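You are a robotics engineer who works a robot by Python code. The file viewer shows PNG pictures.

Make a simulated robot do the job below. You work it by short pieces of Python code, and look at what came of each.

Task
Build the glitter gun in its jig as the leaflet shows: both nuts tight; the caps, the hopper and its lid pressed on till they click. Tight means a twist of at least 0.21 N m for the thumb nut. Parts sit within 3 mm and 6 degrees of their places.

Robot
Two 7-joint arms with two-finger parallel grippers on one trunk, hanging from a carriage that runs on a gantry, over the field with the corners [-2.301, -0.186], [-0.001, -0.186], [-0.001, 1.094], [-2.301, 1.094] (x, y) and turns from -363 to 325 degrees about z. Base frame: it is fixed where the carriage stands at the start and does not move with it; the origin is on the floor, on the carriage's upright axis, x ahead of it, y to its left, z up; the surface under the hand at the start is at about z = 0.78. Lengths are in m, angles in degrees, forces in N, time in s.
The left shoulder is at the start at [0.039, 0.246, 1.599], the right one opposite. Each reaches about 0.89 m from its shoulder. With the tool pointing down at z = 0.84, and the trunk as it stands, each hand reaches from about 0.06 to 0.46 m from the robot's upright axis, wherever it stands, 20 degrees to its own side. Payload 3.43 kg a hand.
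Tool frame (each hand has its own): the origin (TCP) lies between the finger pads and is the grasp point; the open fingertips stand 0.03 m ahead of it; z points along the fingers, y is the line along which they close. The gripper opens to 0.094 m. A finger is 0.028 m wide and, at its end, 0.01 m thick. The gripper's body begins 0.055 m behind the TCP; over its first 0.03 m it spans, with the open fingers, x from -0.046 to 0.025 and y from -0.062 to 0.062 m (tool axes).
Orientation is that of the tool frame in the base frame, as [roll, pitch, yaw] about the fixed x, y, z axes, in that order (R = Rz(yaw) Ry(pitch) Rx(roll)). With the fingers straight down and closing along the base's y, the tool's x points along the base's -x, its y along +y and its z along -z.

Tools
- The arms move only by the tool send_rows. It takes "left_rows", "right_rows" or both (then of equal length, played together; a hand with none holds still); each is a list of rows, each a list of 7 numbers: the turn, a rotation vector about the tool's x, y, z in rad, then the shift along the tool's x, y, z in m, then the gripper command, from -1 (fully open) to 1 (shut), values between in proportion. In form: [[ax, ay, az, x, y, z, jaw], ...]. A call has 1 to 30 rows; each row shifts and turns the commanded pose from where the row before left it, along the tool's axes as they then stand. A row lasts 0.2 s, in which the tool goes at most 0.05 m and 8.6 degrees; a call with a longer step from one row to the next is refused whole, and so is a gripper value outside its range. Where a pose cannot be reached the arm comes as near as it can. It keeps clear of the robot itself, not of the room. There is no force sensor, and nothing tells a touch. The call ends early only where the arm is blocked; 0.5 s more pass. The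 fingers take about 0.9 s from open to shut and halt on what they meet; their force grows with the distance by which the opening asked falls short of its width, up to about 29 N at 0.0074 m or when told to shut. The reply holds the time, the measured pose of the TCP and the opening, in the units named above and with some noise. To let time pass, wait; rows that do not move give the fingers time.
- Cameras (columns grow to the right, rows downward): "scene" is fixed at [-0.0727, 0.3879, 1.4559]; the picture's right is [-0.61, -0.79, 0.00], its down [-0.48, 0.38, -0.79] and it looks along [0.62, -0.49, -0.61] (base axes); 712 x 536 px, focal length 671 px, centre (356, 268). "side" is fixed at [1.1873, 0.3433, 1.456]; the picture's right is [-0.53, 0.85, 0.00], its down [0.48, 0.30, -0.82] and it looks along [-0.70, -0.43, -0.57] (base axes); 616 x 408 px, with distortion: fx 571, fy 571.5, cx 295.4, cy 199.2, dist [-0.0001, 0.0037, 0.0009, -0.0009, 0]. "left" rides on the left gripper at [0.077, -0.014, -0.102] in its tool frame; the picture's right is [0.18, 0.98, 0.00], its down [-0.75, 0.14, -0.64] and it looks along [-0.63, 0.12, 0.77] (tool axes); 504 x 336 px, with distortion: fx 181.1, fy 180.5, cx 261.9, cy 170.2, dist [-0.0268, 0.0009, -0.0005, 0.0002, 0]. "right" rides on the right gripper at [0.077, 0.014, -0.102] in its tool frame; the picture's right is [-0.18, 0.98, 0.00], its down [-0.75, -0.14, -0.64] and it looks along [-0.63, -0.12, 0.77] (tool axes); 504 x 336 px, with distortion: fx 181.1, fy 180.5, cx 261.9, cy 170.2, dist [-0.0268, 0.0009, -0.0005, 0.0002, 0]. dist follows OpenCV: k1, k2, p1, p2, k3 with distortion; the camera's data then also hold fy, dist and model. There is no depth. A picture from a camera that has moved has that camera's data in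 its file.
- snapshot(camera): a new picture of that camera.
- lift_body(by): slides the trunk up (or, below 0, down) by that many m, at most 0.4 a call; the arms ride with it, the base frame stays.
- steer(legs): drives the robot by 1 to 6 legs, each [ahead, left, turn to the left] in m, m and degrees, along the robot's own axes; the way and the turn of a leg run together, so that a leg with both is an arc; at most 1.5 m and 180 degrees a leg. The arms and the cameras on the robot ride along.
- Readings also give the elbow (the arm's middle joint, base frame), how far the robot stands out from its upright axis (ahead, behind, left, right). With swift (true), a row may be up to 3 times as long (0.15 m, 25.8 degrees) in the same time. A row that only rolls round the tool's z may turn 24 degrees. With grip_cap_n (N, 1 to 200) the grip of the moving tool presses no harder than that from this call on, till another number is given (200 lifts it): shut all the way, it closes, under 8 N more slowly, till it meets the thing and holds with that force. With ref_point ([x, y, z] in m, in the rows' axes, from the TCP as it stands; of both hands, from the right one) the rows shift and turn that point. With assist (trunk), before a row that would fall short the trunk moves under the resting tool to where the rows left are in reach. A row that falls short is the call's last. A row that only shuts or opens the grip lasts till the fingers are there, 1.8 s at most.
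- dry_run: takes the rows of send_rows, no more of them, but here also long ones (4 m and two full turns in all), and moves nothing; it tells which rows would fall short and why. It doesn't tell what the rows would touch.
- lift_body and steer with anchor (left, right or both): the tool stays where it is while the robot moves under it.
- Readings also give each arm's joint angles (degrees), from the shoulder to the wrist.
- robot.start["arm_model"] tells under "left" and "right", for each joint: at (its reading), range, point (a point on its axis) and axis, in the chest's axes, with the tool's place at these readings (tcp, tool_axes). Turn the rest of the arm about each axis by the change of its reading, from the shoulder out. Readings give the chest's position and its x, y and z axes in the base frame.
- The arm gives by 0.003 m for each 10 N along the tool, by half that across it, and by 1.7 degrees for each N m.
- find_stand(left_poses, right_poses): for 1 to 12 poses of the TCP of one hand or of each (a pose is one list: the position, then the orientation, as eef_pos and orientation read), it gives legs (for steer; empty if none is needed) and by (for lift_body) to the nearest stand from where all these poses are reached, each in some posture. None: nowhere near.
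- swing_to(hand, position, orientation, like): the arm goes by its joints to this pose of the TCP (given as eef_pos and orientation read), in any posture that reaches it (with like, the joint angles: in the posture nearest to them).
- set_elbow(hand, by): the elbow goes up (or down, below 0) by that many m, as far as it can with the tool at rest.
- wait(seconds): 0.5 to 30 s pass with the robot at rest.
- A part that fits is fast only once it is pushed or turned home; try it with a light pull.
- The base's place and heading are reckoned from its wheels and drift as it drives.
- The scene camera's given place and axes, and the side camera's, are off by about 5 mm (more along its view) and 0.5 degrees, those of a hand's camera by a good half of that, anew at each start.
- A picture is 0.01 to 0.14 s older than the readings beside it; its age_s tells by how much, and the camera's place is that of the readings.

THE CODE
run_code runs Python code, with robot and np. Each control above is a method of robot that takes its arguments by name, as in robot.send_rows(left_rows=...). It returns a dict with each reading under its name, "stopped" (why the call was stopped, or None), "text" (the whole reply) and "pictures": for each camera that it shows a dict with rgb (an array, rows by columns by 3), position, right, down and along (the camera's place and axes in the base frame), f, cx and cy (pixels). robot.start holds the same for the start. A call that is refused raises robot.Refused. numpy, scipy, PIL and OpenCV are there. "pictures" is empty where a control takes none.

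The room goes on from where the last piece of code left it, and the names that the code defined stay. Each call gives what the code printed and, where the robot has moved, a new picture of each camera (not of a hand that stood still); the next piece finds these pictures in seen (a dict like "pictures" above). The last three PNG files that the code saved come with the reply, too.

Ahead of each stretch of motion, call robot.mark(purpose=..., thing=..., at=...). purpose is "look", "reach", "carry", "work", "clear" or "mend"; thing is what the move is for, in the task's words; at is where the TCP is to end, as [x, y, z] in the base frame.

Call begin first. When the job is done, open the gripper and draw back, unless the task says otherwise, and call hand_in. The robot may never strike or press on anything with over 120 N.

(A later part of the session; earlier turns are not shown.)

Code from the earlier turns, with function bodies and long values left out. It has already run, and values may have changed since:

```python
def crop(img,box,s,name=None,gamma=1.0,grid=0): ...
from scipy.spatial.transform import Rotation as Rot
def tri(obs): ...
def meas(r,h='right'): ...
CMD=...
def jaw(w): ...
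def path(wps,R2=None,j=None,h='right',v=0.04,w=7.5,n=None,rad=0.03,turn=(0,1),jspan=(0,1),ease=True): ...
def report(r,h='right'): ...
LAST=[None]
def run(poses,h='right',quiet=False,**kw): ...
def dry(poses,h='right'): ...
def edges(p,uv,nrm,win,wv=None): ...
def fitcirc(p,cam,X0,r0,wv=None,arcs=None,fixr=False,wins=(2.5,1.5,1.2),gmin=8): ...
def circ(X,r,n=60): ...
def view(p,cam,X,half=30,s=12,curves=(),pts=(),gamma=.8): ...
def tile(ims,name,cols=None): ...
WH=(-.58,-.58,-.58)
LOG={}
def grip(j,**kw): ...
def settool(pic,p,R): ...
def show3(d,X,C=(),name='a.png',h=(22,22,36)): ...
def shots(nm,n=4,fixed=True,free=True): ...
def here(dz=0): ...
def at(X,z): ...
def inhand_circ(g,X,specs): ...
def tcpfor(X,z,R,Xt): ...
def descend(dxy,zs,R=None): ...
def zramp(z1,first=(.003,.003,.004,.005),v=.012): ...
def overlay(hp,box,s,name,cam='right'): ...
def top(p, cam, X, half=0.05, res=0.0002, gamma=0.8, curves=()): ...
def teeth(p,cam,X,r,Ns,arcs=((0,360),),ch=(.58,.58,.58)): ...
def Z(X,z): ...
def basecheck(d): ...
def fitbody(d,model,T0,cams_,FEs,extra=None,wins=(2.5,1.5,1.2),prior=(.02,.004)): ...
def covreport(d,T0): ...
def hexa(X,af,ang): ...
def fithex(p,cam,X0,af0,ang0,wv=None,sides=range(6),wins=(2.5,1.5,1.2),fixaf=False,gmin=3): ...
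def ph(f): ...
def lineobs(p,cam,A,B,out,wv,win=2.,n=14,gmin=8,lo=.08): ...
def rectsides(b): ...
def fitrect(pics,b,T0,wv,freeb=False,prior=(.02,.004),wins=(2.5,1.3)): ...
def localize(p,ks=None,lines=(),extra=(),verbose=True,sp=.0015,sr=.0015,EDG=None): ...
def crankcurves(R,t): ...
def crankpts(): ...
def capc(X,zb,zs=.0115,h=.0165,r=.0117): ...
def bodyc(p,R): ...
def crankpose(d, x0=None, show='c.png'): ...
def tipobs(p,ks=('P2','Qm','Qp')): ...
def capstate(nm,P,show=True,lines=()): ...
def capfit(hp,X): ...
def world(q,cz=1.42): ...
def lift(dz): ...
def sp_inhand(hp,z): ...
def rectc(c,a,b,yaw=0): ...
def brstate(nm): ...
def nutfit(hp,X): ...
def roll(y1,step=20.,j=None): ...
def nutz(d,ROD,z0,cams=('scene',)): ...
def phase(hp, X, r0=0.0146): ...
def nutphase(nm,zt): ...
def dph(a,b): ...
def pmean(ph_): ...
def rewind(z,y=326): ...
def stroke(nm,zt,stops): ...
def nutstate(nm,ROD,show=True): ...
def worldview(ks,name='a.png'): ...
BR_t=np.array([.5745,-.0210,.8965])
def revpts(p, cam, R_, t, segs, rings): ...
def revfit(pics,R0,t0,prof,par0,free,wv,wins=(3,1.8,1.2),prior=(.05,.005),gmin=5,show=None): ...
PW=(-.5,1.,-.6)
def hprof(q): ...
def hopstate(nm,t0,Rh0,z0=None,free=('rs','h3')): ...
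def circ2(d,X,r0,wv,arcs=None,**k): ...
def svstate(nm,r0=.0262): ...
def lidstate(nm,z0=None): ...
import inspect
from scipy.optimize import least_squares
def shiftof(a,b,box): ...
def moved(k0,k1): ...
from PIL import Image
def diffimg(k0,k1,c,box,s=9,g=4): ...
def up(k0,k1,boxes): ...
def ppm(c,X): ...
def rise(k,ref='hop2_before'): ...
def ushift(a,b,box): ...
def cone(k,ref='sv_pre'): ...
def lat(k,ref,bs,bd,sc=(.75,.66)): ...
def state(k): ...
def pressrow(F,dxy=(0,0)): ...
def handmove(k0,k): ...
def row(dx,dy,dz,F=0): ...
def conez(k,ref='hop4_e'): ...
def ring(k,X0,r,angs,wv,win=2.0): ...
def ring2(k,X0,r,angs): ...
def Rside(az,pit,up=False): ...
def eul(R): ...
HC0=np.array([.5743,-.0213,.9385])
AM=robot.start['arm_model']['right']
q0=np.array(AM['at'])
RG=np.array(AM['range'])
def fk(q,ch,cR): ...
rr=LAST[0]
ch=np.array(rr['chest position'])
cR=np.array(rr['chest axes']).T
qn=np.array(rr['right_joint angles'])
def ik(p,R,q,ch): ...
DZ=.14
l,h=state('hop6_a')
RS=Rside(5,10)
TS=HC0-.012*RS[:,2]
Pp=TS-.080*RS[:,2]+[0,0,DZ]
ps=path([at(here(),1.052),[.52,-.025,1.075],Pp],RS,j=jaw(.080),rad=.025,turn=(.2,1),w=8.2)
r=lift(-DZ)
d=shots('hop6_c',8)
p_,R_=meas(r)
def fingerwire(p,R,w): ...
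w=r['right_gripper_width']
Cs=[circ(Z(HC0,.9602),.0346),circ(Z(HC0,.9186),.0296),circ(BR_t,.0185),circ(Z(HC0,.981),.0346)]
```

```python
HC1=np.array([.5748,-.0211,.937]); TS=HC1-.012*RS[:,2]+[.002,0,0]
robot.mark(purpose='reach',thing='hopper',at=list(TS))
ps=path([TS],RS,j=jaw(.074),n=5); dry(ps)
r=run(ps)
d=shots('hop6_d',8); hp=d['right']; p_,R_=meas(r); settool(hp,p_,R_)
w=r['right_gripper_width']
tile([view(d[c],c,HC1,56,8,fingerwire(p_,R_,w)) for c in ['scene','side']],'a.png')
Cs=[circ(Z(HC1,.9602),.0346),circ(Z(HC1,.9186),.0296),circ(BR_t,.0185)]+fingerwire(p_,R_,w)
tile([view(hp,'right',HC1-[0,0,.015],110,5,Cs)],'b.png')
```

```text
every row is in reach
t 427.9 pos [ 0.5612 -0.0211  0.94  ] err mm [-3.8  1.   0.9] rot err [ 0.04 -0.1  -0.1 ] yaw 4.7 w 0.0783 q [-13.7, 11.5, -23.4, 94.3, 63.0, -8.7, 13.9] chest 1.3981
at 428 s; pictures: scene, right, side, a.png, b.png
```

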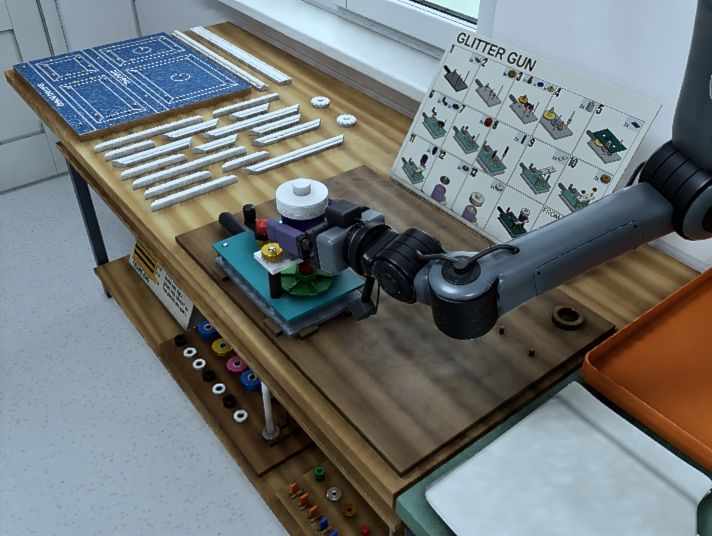

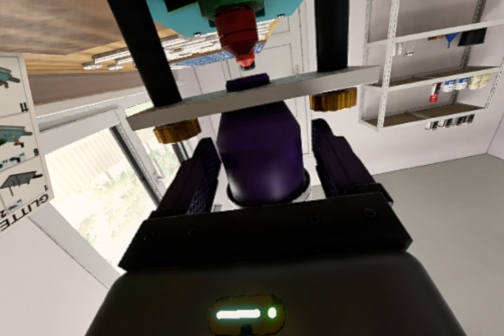

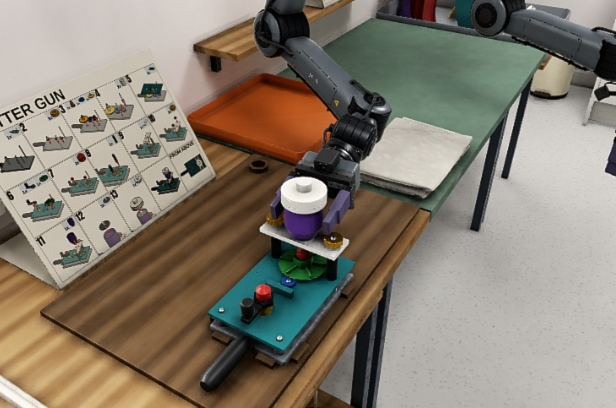

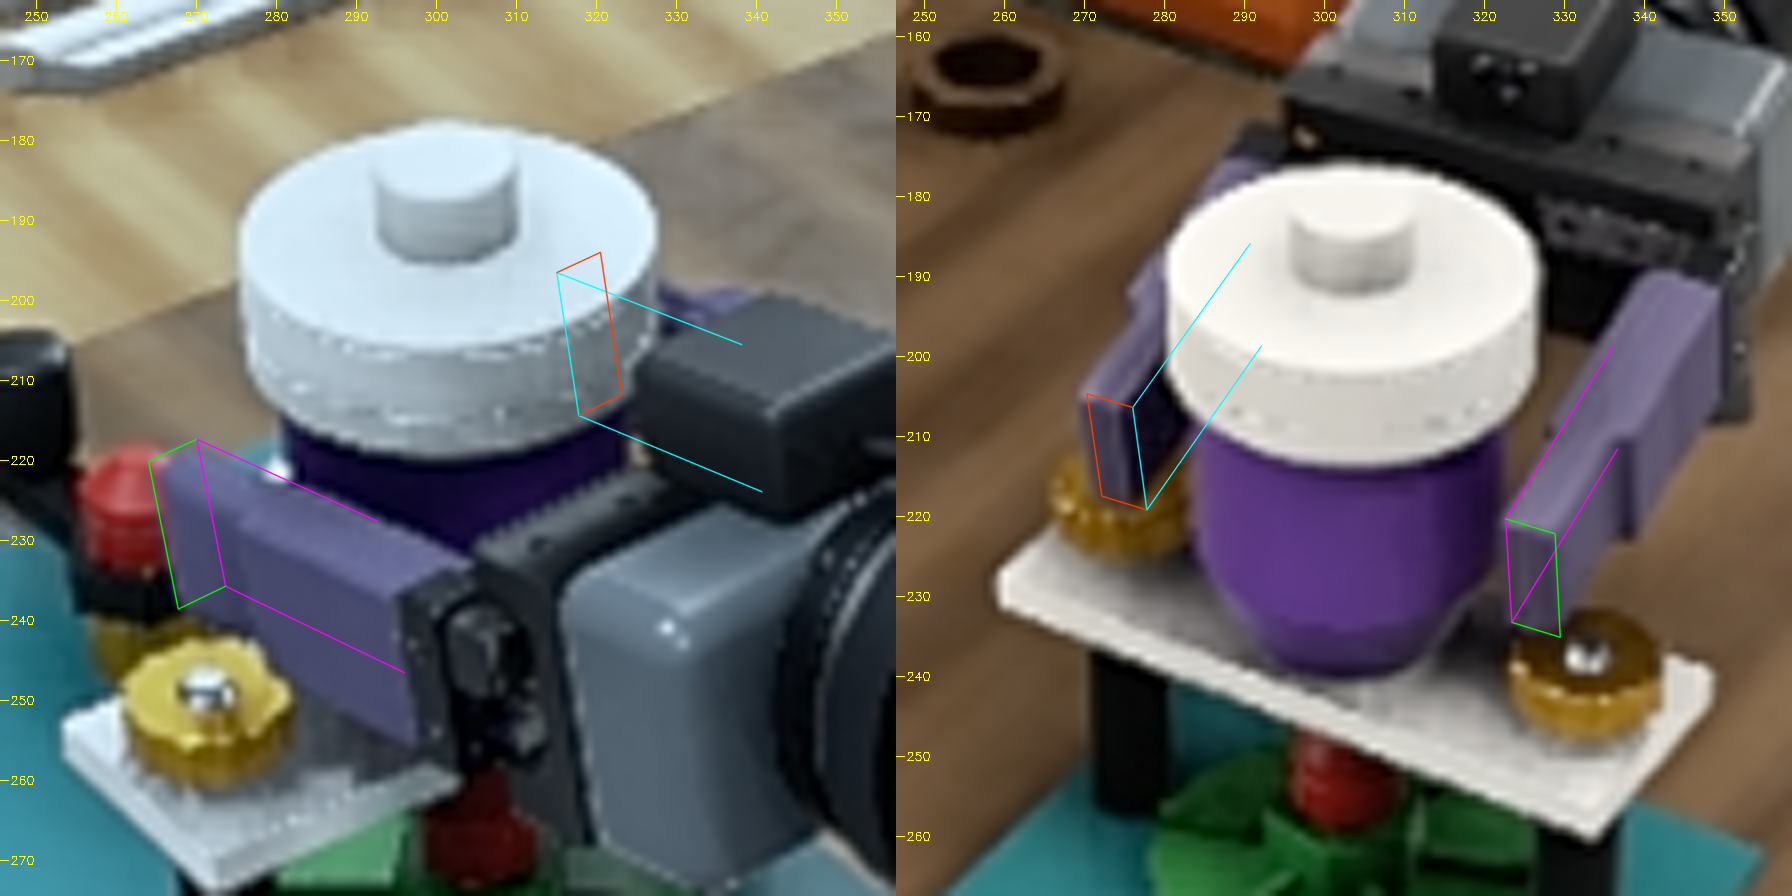

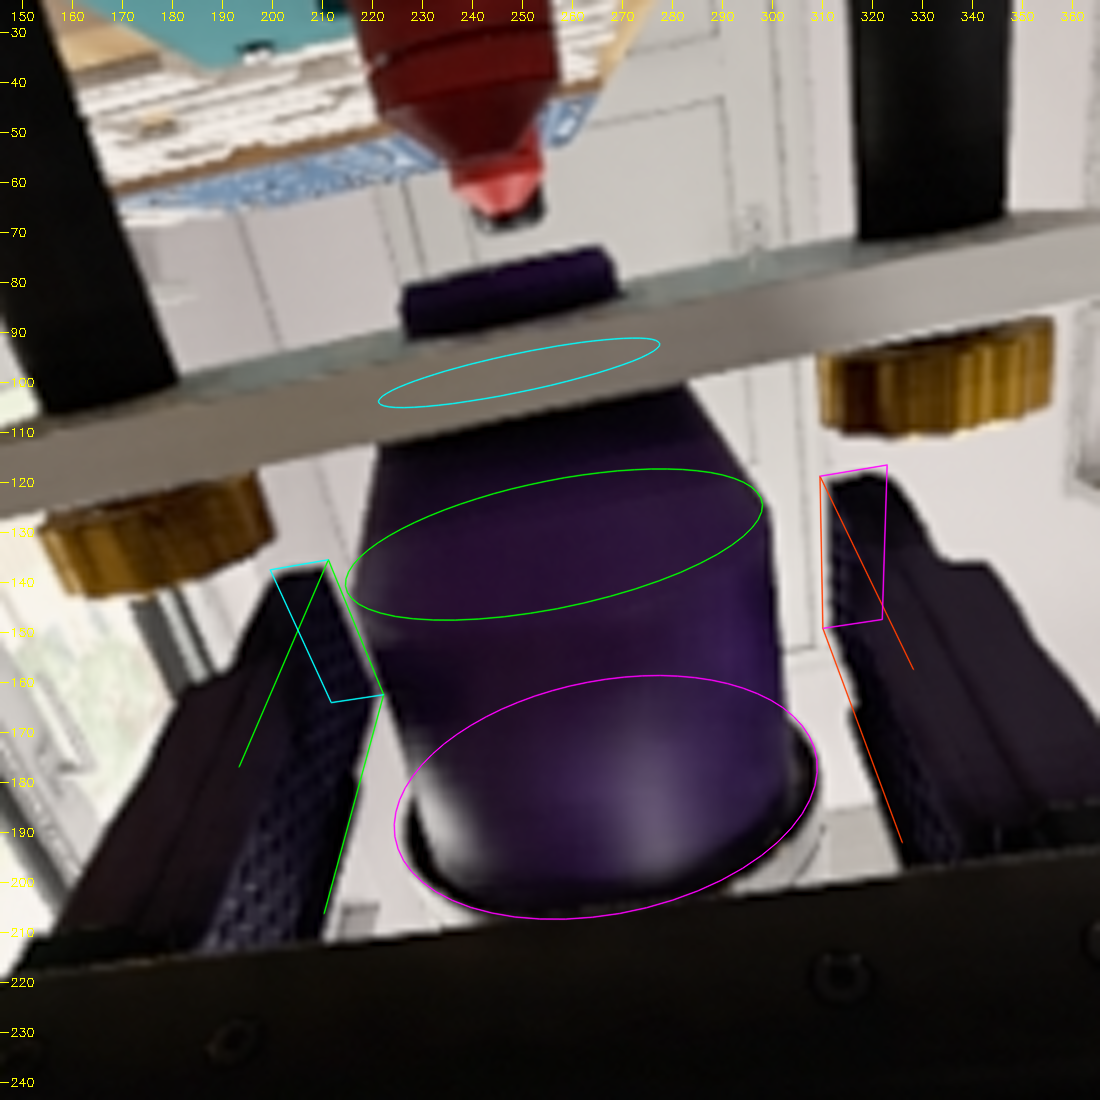

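```python
LUM=(-.3,-.59,-.11)
def hopintool(d,show='c.png'):
    hp=d['right']; p_,R_=meas(d['r']); settool(hp,p_,R_)
    prof=lambda q:([((q['r'],-.016),(q['r'],-.045),18),((q['r']-.001,-.050),(q['r']-.0075,-.062),8),((q['rs'],-.079),(q['rs'],-.082),3)],[])
    Rh,th,par=revfit([(hp,'right')],np.eye(3),np.array([HC1[0],HC1[1]+.001,.9666]),prof,dict(r=.0296,rs=.0134),['r','rs'],LUM,prior=(.02,.0015),show=show)
    g=th+Rh[:,2]*(-.0296); print('grip point in tool',(R_.T@(g-p_)*1e3).round(2),'axis in tool',(R_.T@Rh[:,2]).round(4),'roll deg %.2f'%np.degrees((R_.T@Rh[:,2])[1])); return R_.T@(g-p_),R_.T@Rh[:,2]
print(PW)
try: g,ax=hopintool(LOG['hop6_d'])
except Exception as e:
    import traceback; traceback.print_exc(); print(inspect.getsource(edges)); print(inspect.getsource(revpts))
```

```text
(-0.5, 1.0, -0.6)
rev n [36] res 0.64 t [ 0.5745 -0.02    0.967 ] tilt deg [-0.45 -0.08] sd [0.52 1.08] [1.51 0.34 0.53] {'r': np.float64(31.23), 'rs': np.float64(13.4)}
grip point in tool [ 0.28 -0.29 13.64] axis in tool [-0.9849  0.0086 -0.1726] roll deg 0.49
at 428 s; pictures: c.png
```

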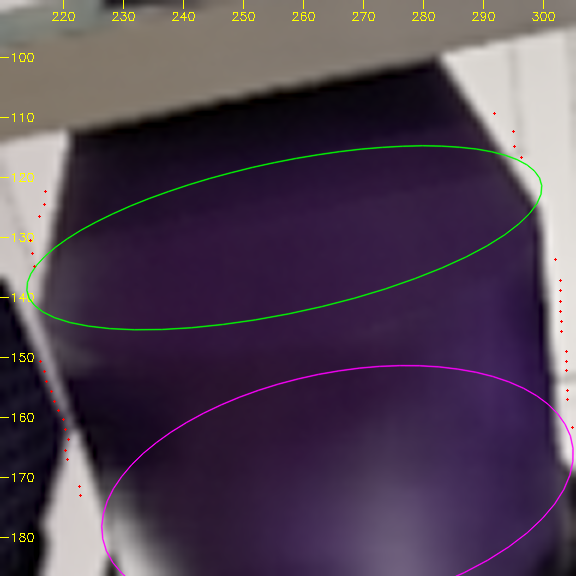

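```python
LUM=(.3,.59,.11)
g,ax=hopintool(LOG['hop6_d'])
g,ax=hopintool(LOG['hop6_c'],show='b.png')
```

```text
rev n [58] res 0.40 t [ 0.5745 -0.0203  0.9676] tilt deg [-0.03 -0.45] sd [0.12 1.02] [1.54 0.1  0.51] {'r': np.float64(29.95), 'rs': np.float64(13.84)}
grip point in tool [-0.35 -0.38 13.7 ] axis in tool [-0.9837  0.0018 -0.1796] roll deg 0.10
rev n [58] res 0.39 t [ 0.5748 -0.021   0.9668] tilt deg [ 0.17 -0.32] sd [0.16 1.21] [1.48 0.13 0.26] {'r': np.float64(29.81), 'rs': np.float64(13.7)}
grip point in tool [ 0.69 -0.55 95.79] axis in tool [-0.9834 -0.0021 -0.1812] roll deg -0.12
at 428 s; pictures: c.png, b.png
```

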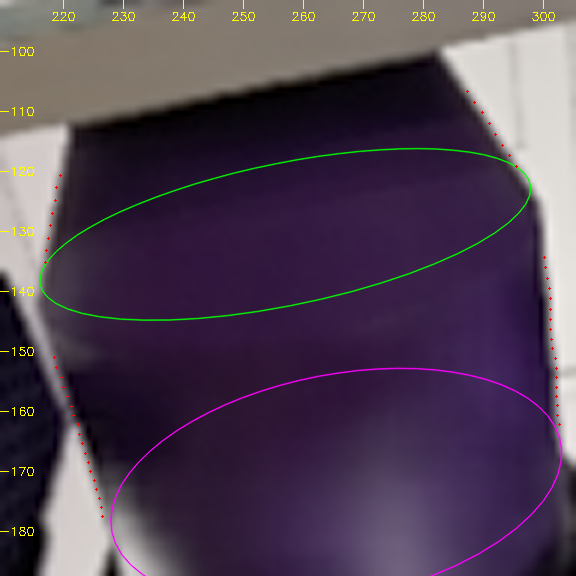

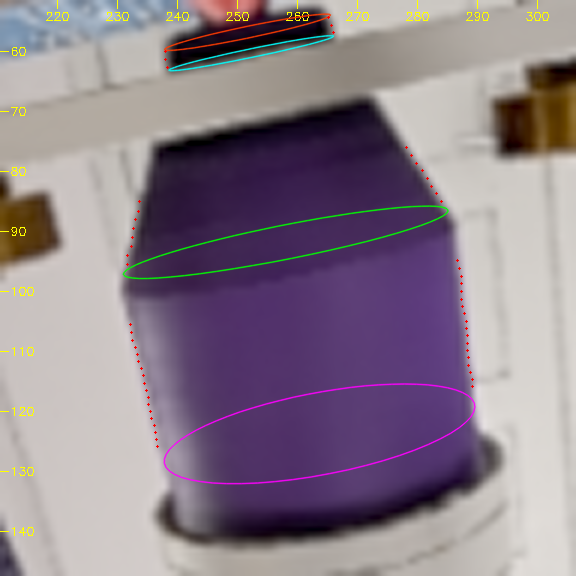

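```python
S0=here()-.00035*RS[:,1]
def srow(dz,dx=0,dy=0,pit=0,rol=0):
    return (S0+np.array([dx,dy,dz])*1e-3,Rot.from_euler('xy',[rol,pit],degrees=True).as_matrix()@RS,1.0)
SB={'top_s':('scene',(280,176,325,204)),'top_d':('side',(282,192,326,216))}
def sstate(k,ref='hop6_d'):
    l=lat(k,ref,SB['top_s'][1],SB['top_d'][1])
    a,b=LOG[ref]['right']['rgbf'],LOG[k]['right']['rgbf']
    br=np.mean([shiftof(a,b,bx) for bx in [(150,96,200,146),(308,66,360,114)]],0); sp=shiftof(a,b,(222,70,272,84))
    g=shiftof(LOG[ref]['side']['rgbf'],LOG[k]['side']['rgbf'],(256,224,282,256))
    print('%-9s cmd'%k,((LOG[k]['cmd'][0]-S0)*1e3).round(2),'lid',l.round(2),'| hand cam: bridge',br.round(2),'spout',sp.round(2),'| gun',g.round(2),'w',LOG[k]['r']['right_gripper_width']); return l
r=run([(S0,RS,jaw(.066))])
r=grip(1.0,grip_cap_n=16)
d=shots('hop6_e',10); sstate('hop6_e'); g,ax=hopintool(d)
robot.mark(purpose='work',thing='hopper (light pull check)',at=list(srow(1.0)[0]))
r=run([srow(.5),srow(1.0)])
d=shots('hop6_f',10); sstate('hop6_f');
```

```text
t 428.5 pos [ 0.5613 -0.021   0.9401] err mm [-3.8  1.5  1. ] rot err [ 0.04 -0.1   0.2 ] yaw 5.0 w 0.0664 q [-13.7, 11.5, -23.4, 94.3, 63.0, -8.7, 13.9] chest 1.3981 
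t 429.7 pos [ 0.5614 -0.021   0.9402] err mm [-3.7  1.5  1.1] rot err [ 0.07 -0.19  0.1 ] yaw 4.8 w 0.06 q [-13.7, 11.5, -23.4, 94.1, 63.1, -8.5, 14.0] chest 1.3982 
hop6_e    cmd [0. 0. 0.] lid [0.02 0.38 0.04] | hand cam: bridge [-0.07 -0.08] spout [ 0.25 -0.36] | gun [ 0.02 -0.02] w 0.06
rev n [24] res 0.48 t [ 0.5751 -0.0198  0.9639] tilt deg [-0.37  0.08] sd [0.19 1.15] [1.61 0.19 0.6 ] {'r': np.float64(28.04), 'rs': np.float64(13.09)}
grip point in tool [ 3.48 -0.17 14.54] axis in tool [-0.9857  0.0072 -0.1682] roll deg 0.41
t 430.2 pos [ 0.5614 -0.021   0.9402] err mm [-3.7  1.5  0.1] rot err [ 0.06 -0.1   0.1 ] yaw 4.8 w 0.06 q [-13.7, 11.5, -23.4, 94.2, 63.1, -8.5, 14.0] chest 1.3981 
hop6_f    cmd [0. 0. 1.] lid [0.05 0.36 0.02] | hand cam: bridge [-0.09 -0.1 ] spout [ 0.23 -0.36] | gun [ 0.02 -0.02] w 0.06
at 430 s; pictures: scene, right, side, c.png
```

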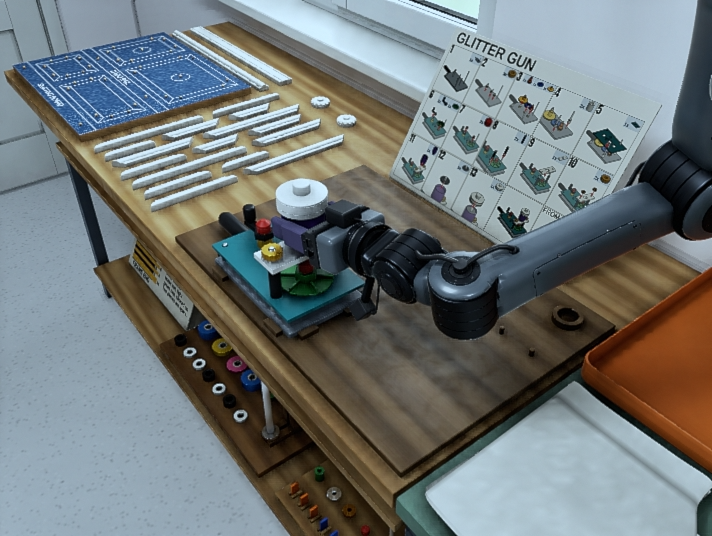

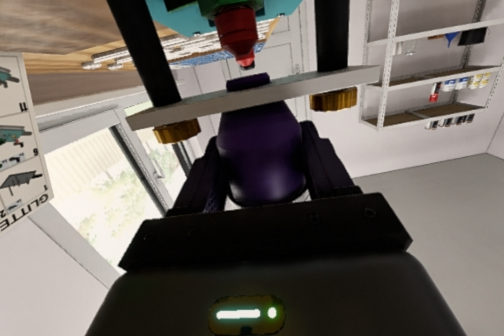

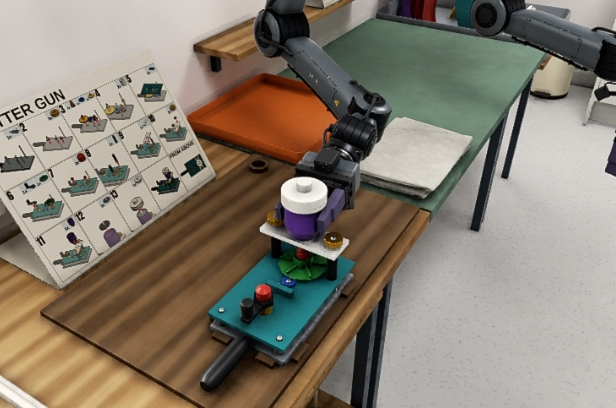

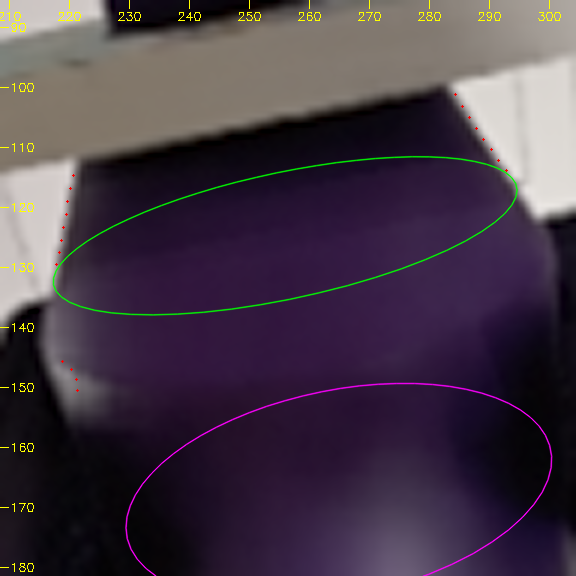

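```python
for i,dz in enumerate([1.5,2.0,2.5]):
    r=run([srow(dz)],quiet=True)
    d=shots('hop6_g%d'%i,8); l=sstate('hop6_g%d'%i)
    if l[2]>.6: break
print(r['right_eef_pos'])
```

```text
hop6_g0   cmd [0.  0.  1.5] lid [-0.01  0.51  1.18] | hand cam: bridge [-0.61 -2.18] spout [ 0.26 -0.4 ] | gun [ 0.03 -0.03] w 0.06
[0.5629, -0.0215, 0.9406]
at 431 s; pictures: scene, side
```

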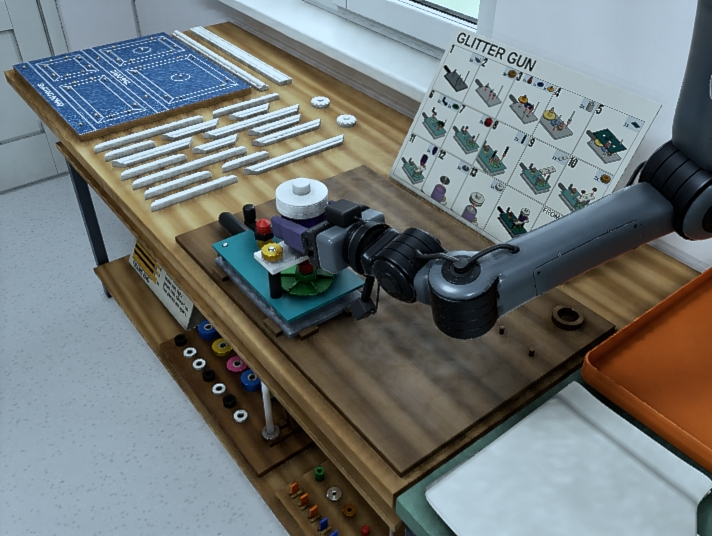

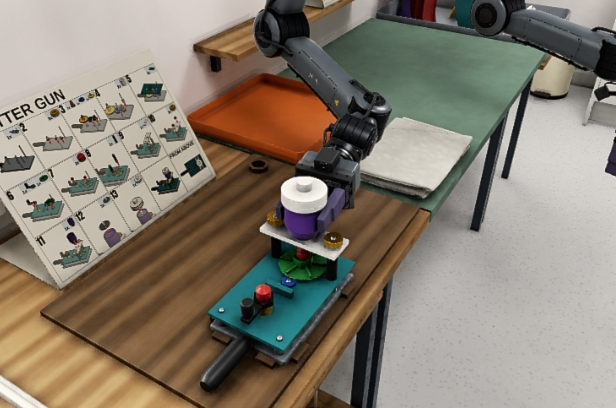

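```python
robot.mark(purpose='mend',thing='hopper',at=list(srow(19)[0]))
ps=[srow(z) for z in [3,8,15,19]]; dry(ps)
r=run(ps)
d=shots('hop7_clear',8)
X=np.array([.5745,-.0210,.981]); 
def lidtop(k,z):
    d=LOG[k]; ob=[]
    for c in ['scene','side']:
        g=fitcirc(d[c],c,Z(X,z),.0346,WH,gmin=12,fixr=True); ob.append((d[c],c,g['uv']))
    return tri(ob)
print(lidtop('hop6_d',.981),lidtop('hop6_g0',.982),lidtop('hop7_clear',1.0))
tile([view(d['side'],'side',BR_t+[0,0,.008],20,16,[circ(BR_t,.0141)],gamma=.6),crop(d['right']['rgbf'],(190,30,310,120),7,None,.6,10)[:630,:840]][:1],'a.png')
crop(d['right']['rgbf'],(180,20,320,130),8,'b.png',.6,10);
```

```text
every row is in reach
t 431.7 pos [ 0.5613 -0.0232  0.9594] err mm [-3.8 -0.7  1.3] rot err [ 0.08 -0.29 -0.  ] yaw 4.7 w 0.06 q [-14.5, 12.1, -23.2, 98.3, 63.6, -10.2, 11.3] chest 1.3981 
[ 0.5744 -0.0217  0.9809] [ 0.5744 -0.0213  0.982 ] [ 0.574  -0.0224  0.9993]
at 432 s; pictures: scene, right, side, a.png, b.png
```

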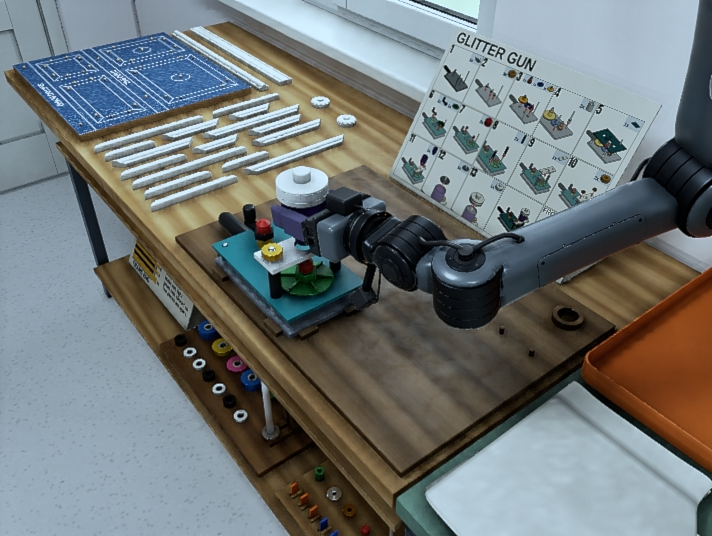

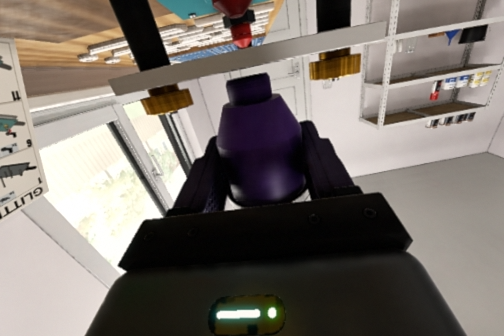

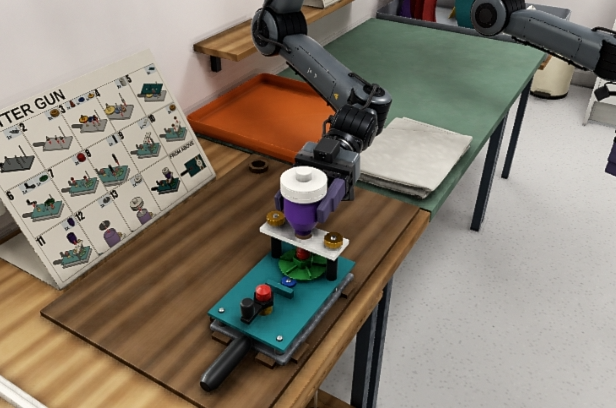

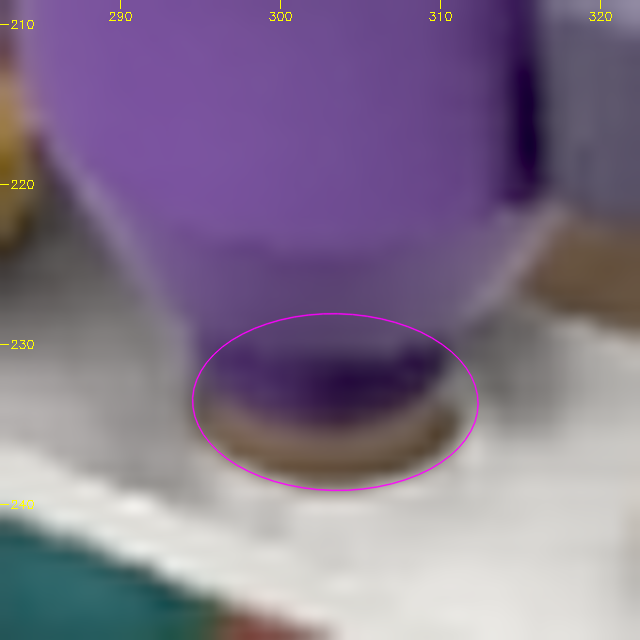

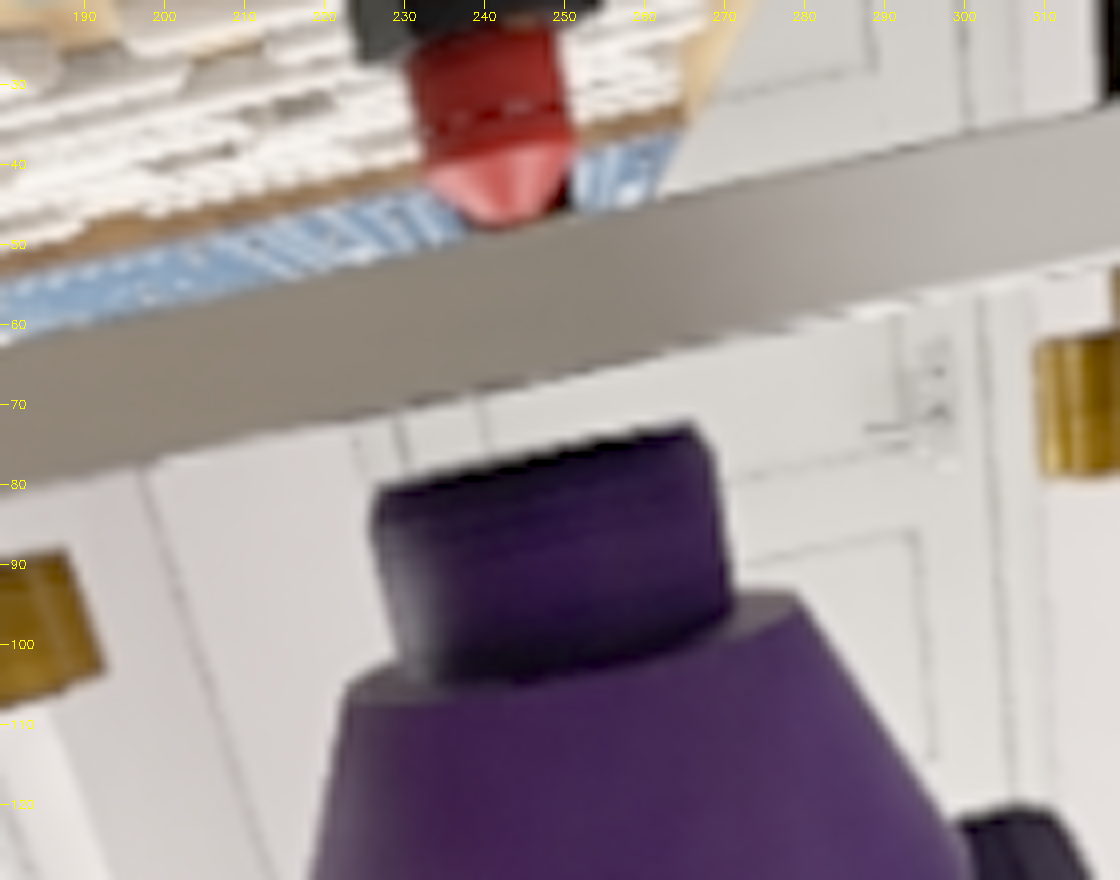

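```python
robot.mark(purpose='work',thing='hopper',at=list(srow(0)[0]))
r=run([srow(17.5,0,.6),srow(15.5,0,.7)])
d=shots('hop7_a',8); T=lidtop('hop7_a',.996); print(T)
off=(np.array([.5741,-.0214])-T[:2])*1e3; print('off',off.round(2))
dx,dy=np.clip(off*.8,-1,1)+[0,.7]
r=run([srow(z,dx,dy) for z in [14.5,12.5,9.5,6,3.5,2.2]])
d=shots('hop7_b',8); l=sstate('hop7_b'); print(lidtop('hop7_b',.983))
```

```text
t 432.5 pos [ 0.5619 -0.0218  0.9544] err mm [-3.2 -0.  -0.2] rot err [ 0.03 -0.2   0.1 ] yaw 5.0 w 0.06 q [-14.2, 11.9, -23.2, 97.4, 63.4, -9.9, 11.7] chest 1.3981 
[ 0.5746 -0.0213  0.9956]
off [-0.47 -0.12]
t 433.8 pos [ 0.561  -0.0215  0.942 ] err mm [-3.7  0.4  0.7] rot err [ 0.05 -0.2   0.1 ] yaw 4.9 w 0.06 q [-13.9, 11.3, -23.1, 94.7, 62.9, -8.5, 13.6] chest 1.3981 
hop7_b    cmd [-0.38  0.6   2.2 ] lid [-0.49  0.4   1.84] | hand cam: bridge [-0.65 -3.22] spout [ 0.27 -0.43] | gun [ 0.05 -0.04] w 0.06
[ 0.5738 -0.0214  0.9827]
at 434 s; pictures: scene, right, side
```

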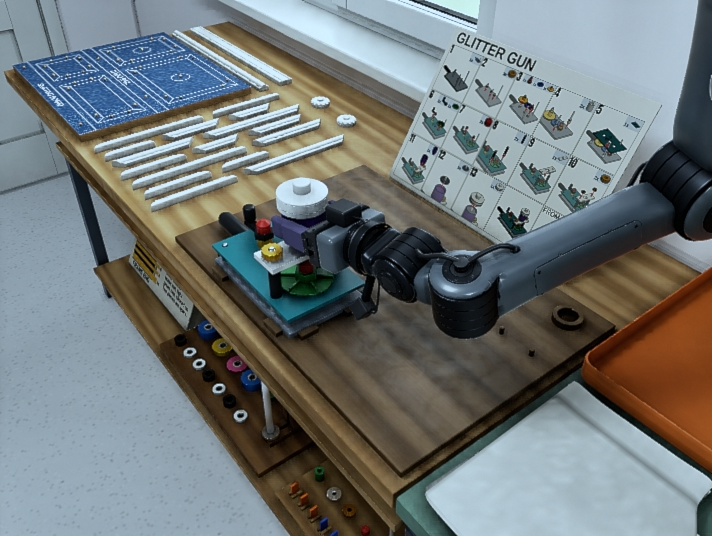

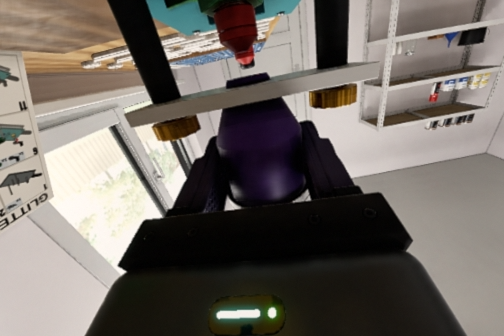

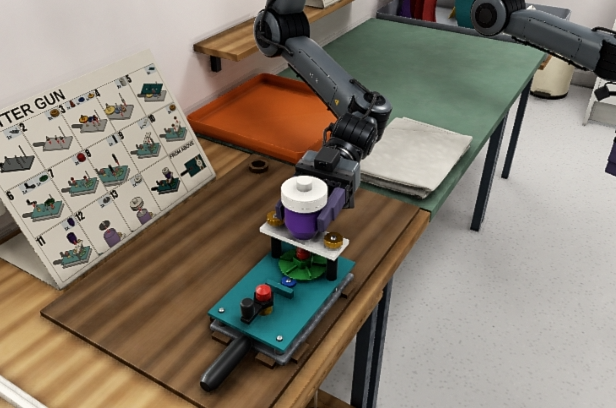

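```python
r=run([srow(1.0,-.25,.6),srow(-.6,-.25,.6)],grip_cap_n=200,quiet=True)
d=shots('hop7_c0',8); l=sstate('hop7_c0')
for i,dz in enumerate([-1.8,-3.0,-4.2]):
    if l[2]<.3: break
    r=run([srow(dz,-.25,.6)],quiet=True)
    d=shots('hop7_c%d'%(i+1),8); l=sstate('hop7_c%d'%(i+1))
report(r)
```

```text
hop7_c0   cmd [-0.25  0.6  -0.6 ] lid [-0.33  0.41  0.14] | hand cam: bridge [-0.28 -0.28] spout [ 0.3  -0.41] | gun [ 0.03 -0.03] w 0.0592
t 434.7 pos [ 0.5616 -0.0222  0.9409] err mm [-3.2 -0.3  2.4] rot err [ 0.06 -0.3  -0.  ] yaw 4.8 w 0.0592 q [-13.8, 11.2, -23.1, 94.2, 62.8, -8.2, 13.8] chest 1.3982
at 435 s; pictures: scene, side
```

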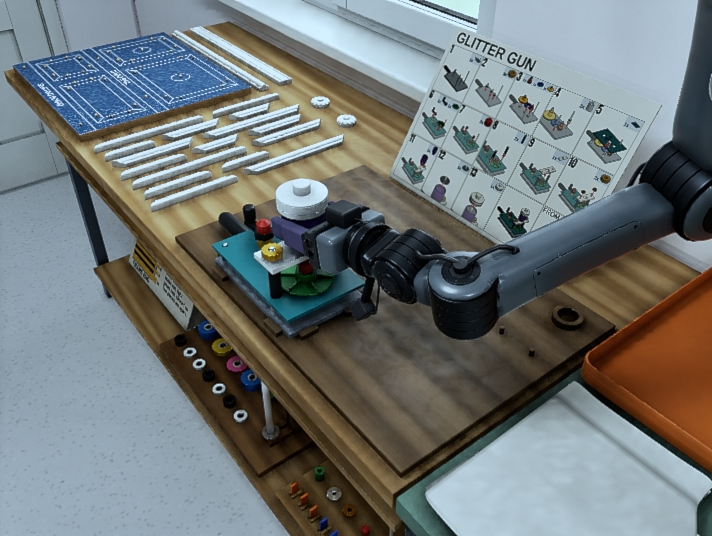

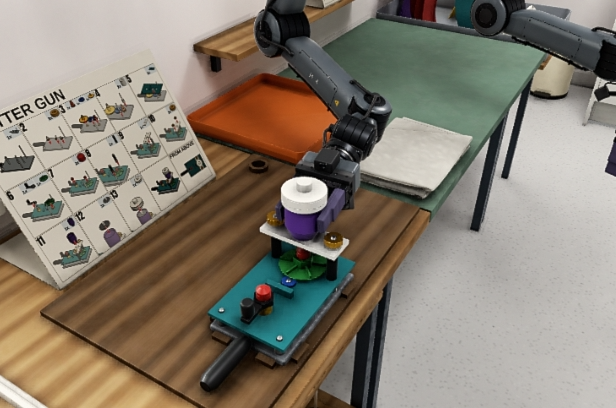

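```python
r=run([srow(-2.0,-.25,.6),srow(-3.2,-.25,.6),srow(-3.2,-.25,.6)],quiet=True)
d=shots('hop7_d',8); l=sstate('hop7_d')
robot.mark(purpose='work',thing='hopper (light pull check)',at=list(srow(.85)[0]))
r=run([srow(z,-.25,.5) for z in [-2.0,-.8,0,.45,.85]],quiet=True)
d=shots('hop7_e',8); l=sstate('hop7_e'); report(r)
```

```text
hop7_d    cmd [-0.25  0.6  -3.2 ] lid [-0.3   0.41  0.13] | hand cam: bridge [-0.21 -0.19] spout [ 0.3  -0.48] | gun [ 0.05 -0.02] w 0.0592
hop7_e    cmd [-0.25  0.5   0.85] lid [-0.26  0.43  0.14] | hand cam: bridge [-0.23 -0.2 ] spout [ 0.3  -0.44] | gun [ 0.06 -0.05] w 0.0592
t 436.6 pos [ 0.5617 -0.0222  0.9409] err mm [-3.1 -0.2  1. ] rot err [ 0.11 -0.49  0.19] yaw 4.8 w 0.0592 q [-13.8, 11.2, -23.1, 94.2, 62.8, -8.1, 13.8] chest 1.398
at 437 s; pictures: scene, side
```

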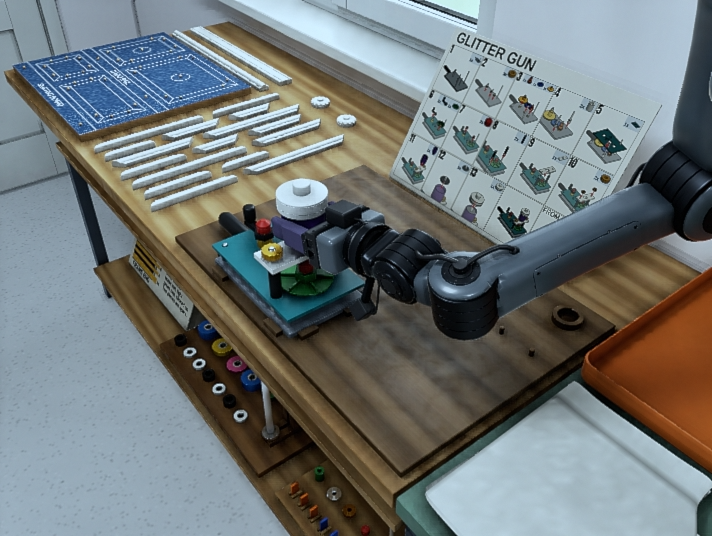

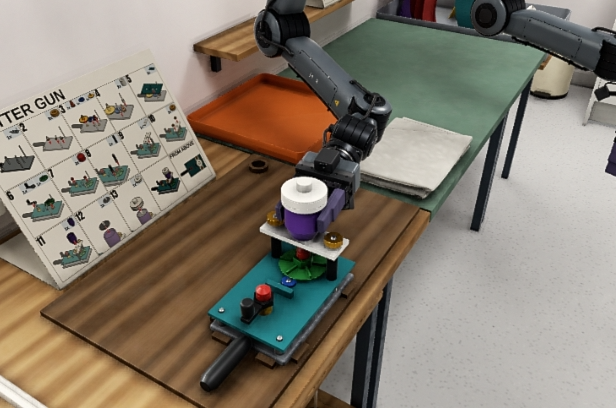

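```python
pb=srow(-.2,-.25,.5)[0]; back=pb-.095*RS[:,2]
robot.mark(purpose='clear',thing='hopper',at=list(back))
r=run([(pb,RS,1.0),(pb,RS,jaw(.080))],quiet=True)
print(r['right_gripper_width'])
ps=path([back],RS,j=-1.0,n=5,jspan=(.5,1)); dry(ps)
r=run(ps)
d=shots('end_a',12); l=sstate('end_a'); state('end_a'); print(conez('end_a'), lidtop('end_a',.981))
tile([crop(LOG[k]['right']['rgbf'],(170,0,345,175),5,None,.6,10) for k in ['hop6_c','end_a']],'a.png')
rows=[]
for c,box in [('scene',(268,172,338,282)),('side',(269,165,339,275))]:
    rows.append(np.hstack([diffimg(k0,k1,c,box,s=6) for k0,k1 in [('hop6_b','end_a'),('hop5_d','end_a'),('hop5_g','end_a')]]))
Image.fromarray(np.vstack(rows)).save('b.png')
```

```text
0.0795
every row is in reach
t 439.0 pos [ 0.4679 -0.0312  0.9554] err mm [-3.7 -1.1  0. ] rot err [-0.04  0.1   0.2 ] yaw 5.4 w 0.0936 q [-23.2, 7.5, -29.6, 104.1, 70.0, -1.9, 7.3] chest 1.3978 
end_a     cmd [-93.45  -7.65  16.3 ] lid [-0.39  0.45  0.14] | hand cam: bridge [-23.64   0.53] spout [ 7.91 -5.51] | gun [ 0.1  -0.07] w 0.0936
end_a       cmd [-104.38   -8.67  -56.66] cone [-0.81 -0.48] lid [0.4  0.48 0.23] hand [-0.61 15.02  0.54] gun [-0.07 -0.01] w 0.0936
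(np.float64(-0.65), np.float64(-0.03)) [ 0.5742 -0.0213  0.981 ]
at 439 s; pictures: scene, right, side, a.png, b.png
```

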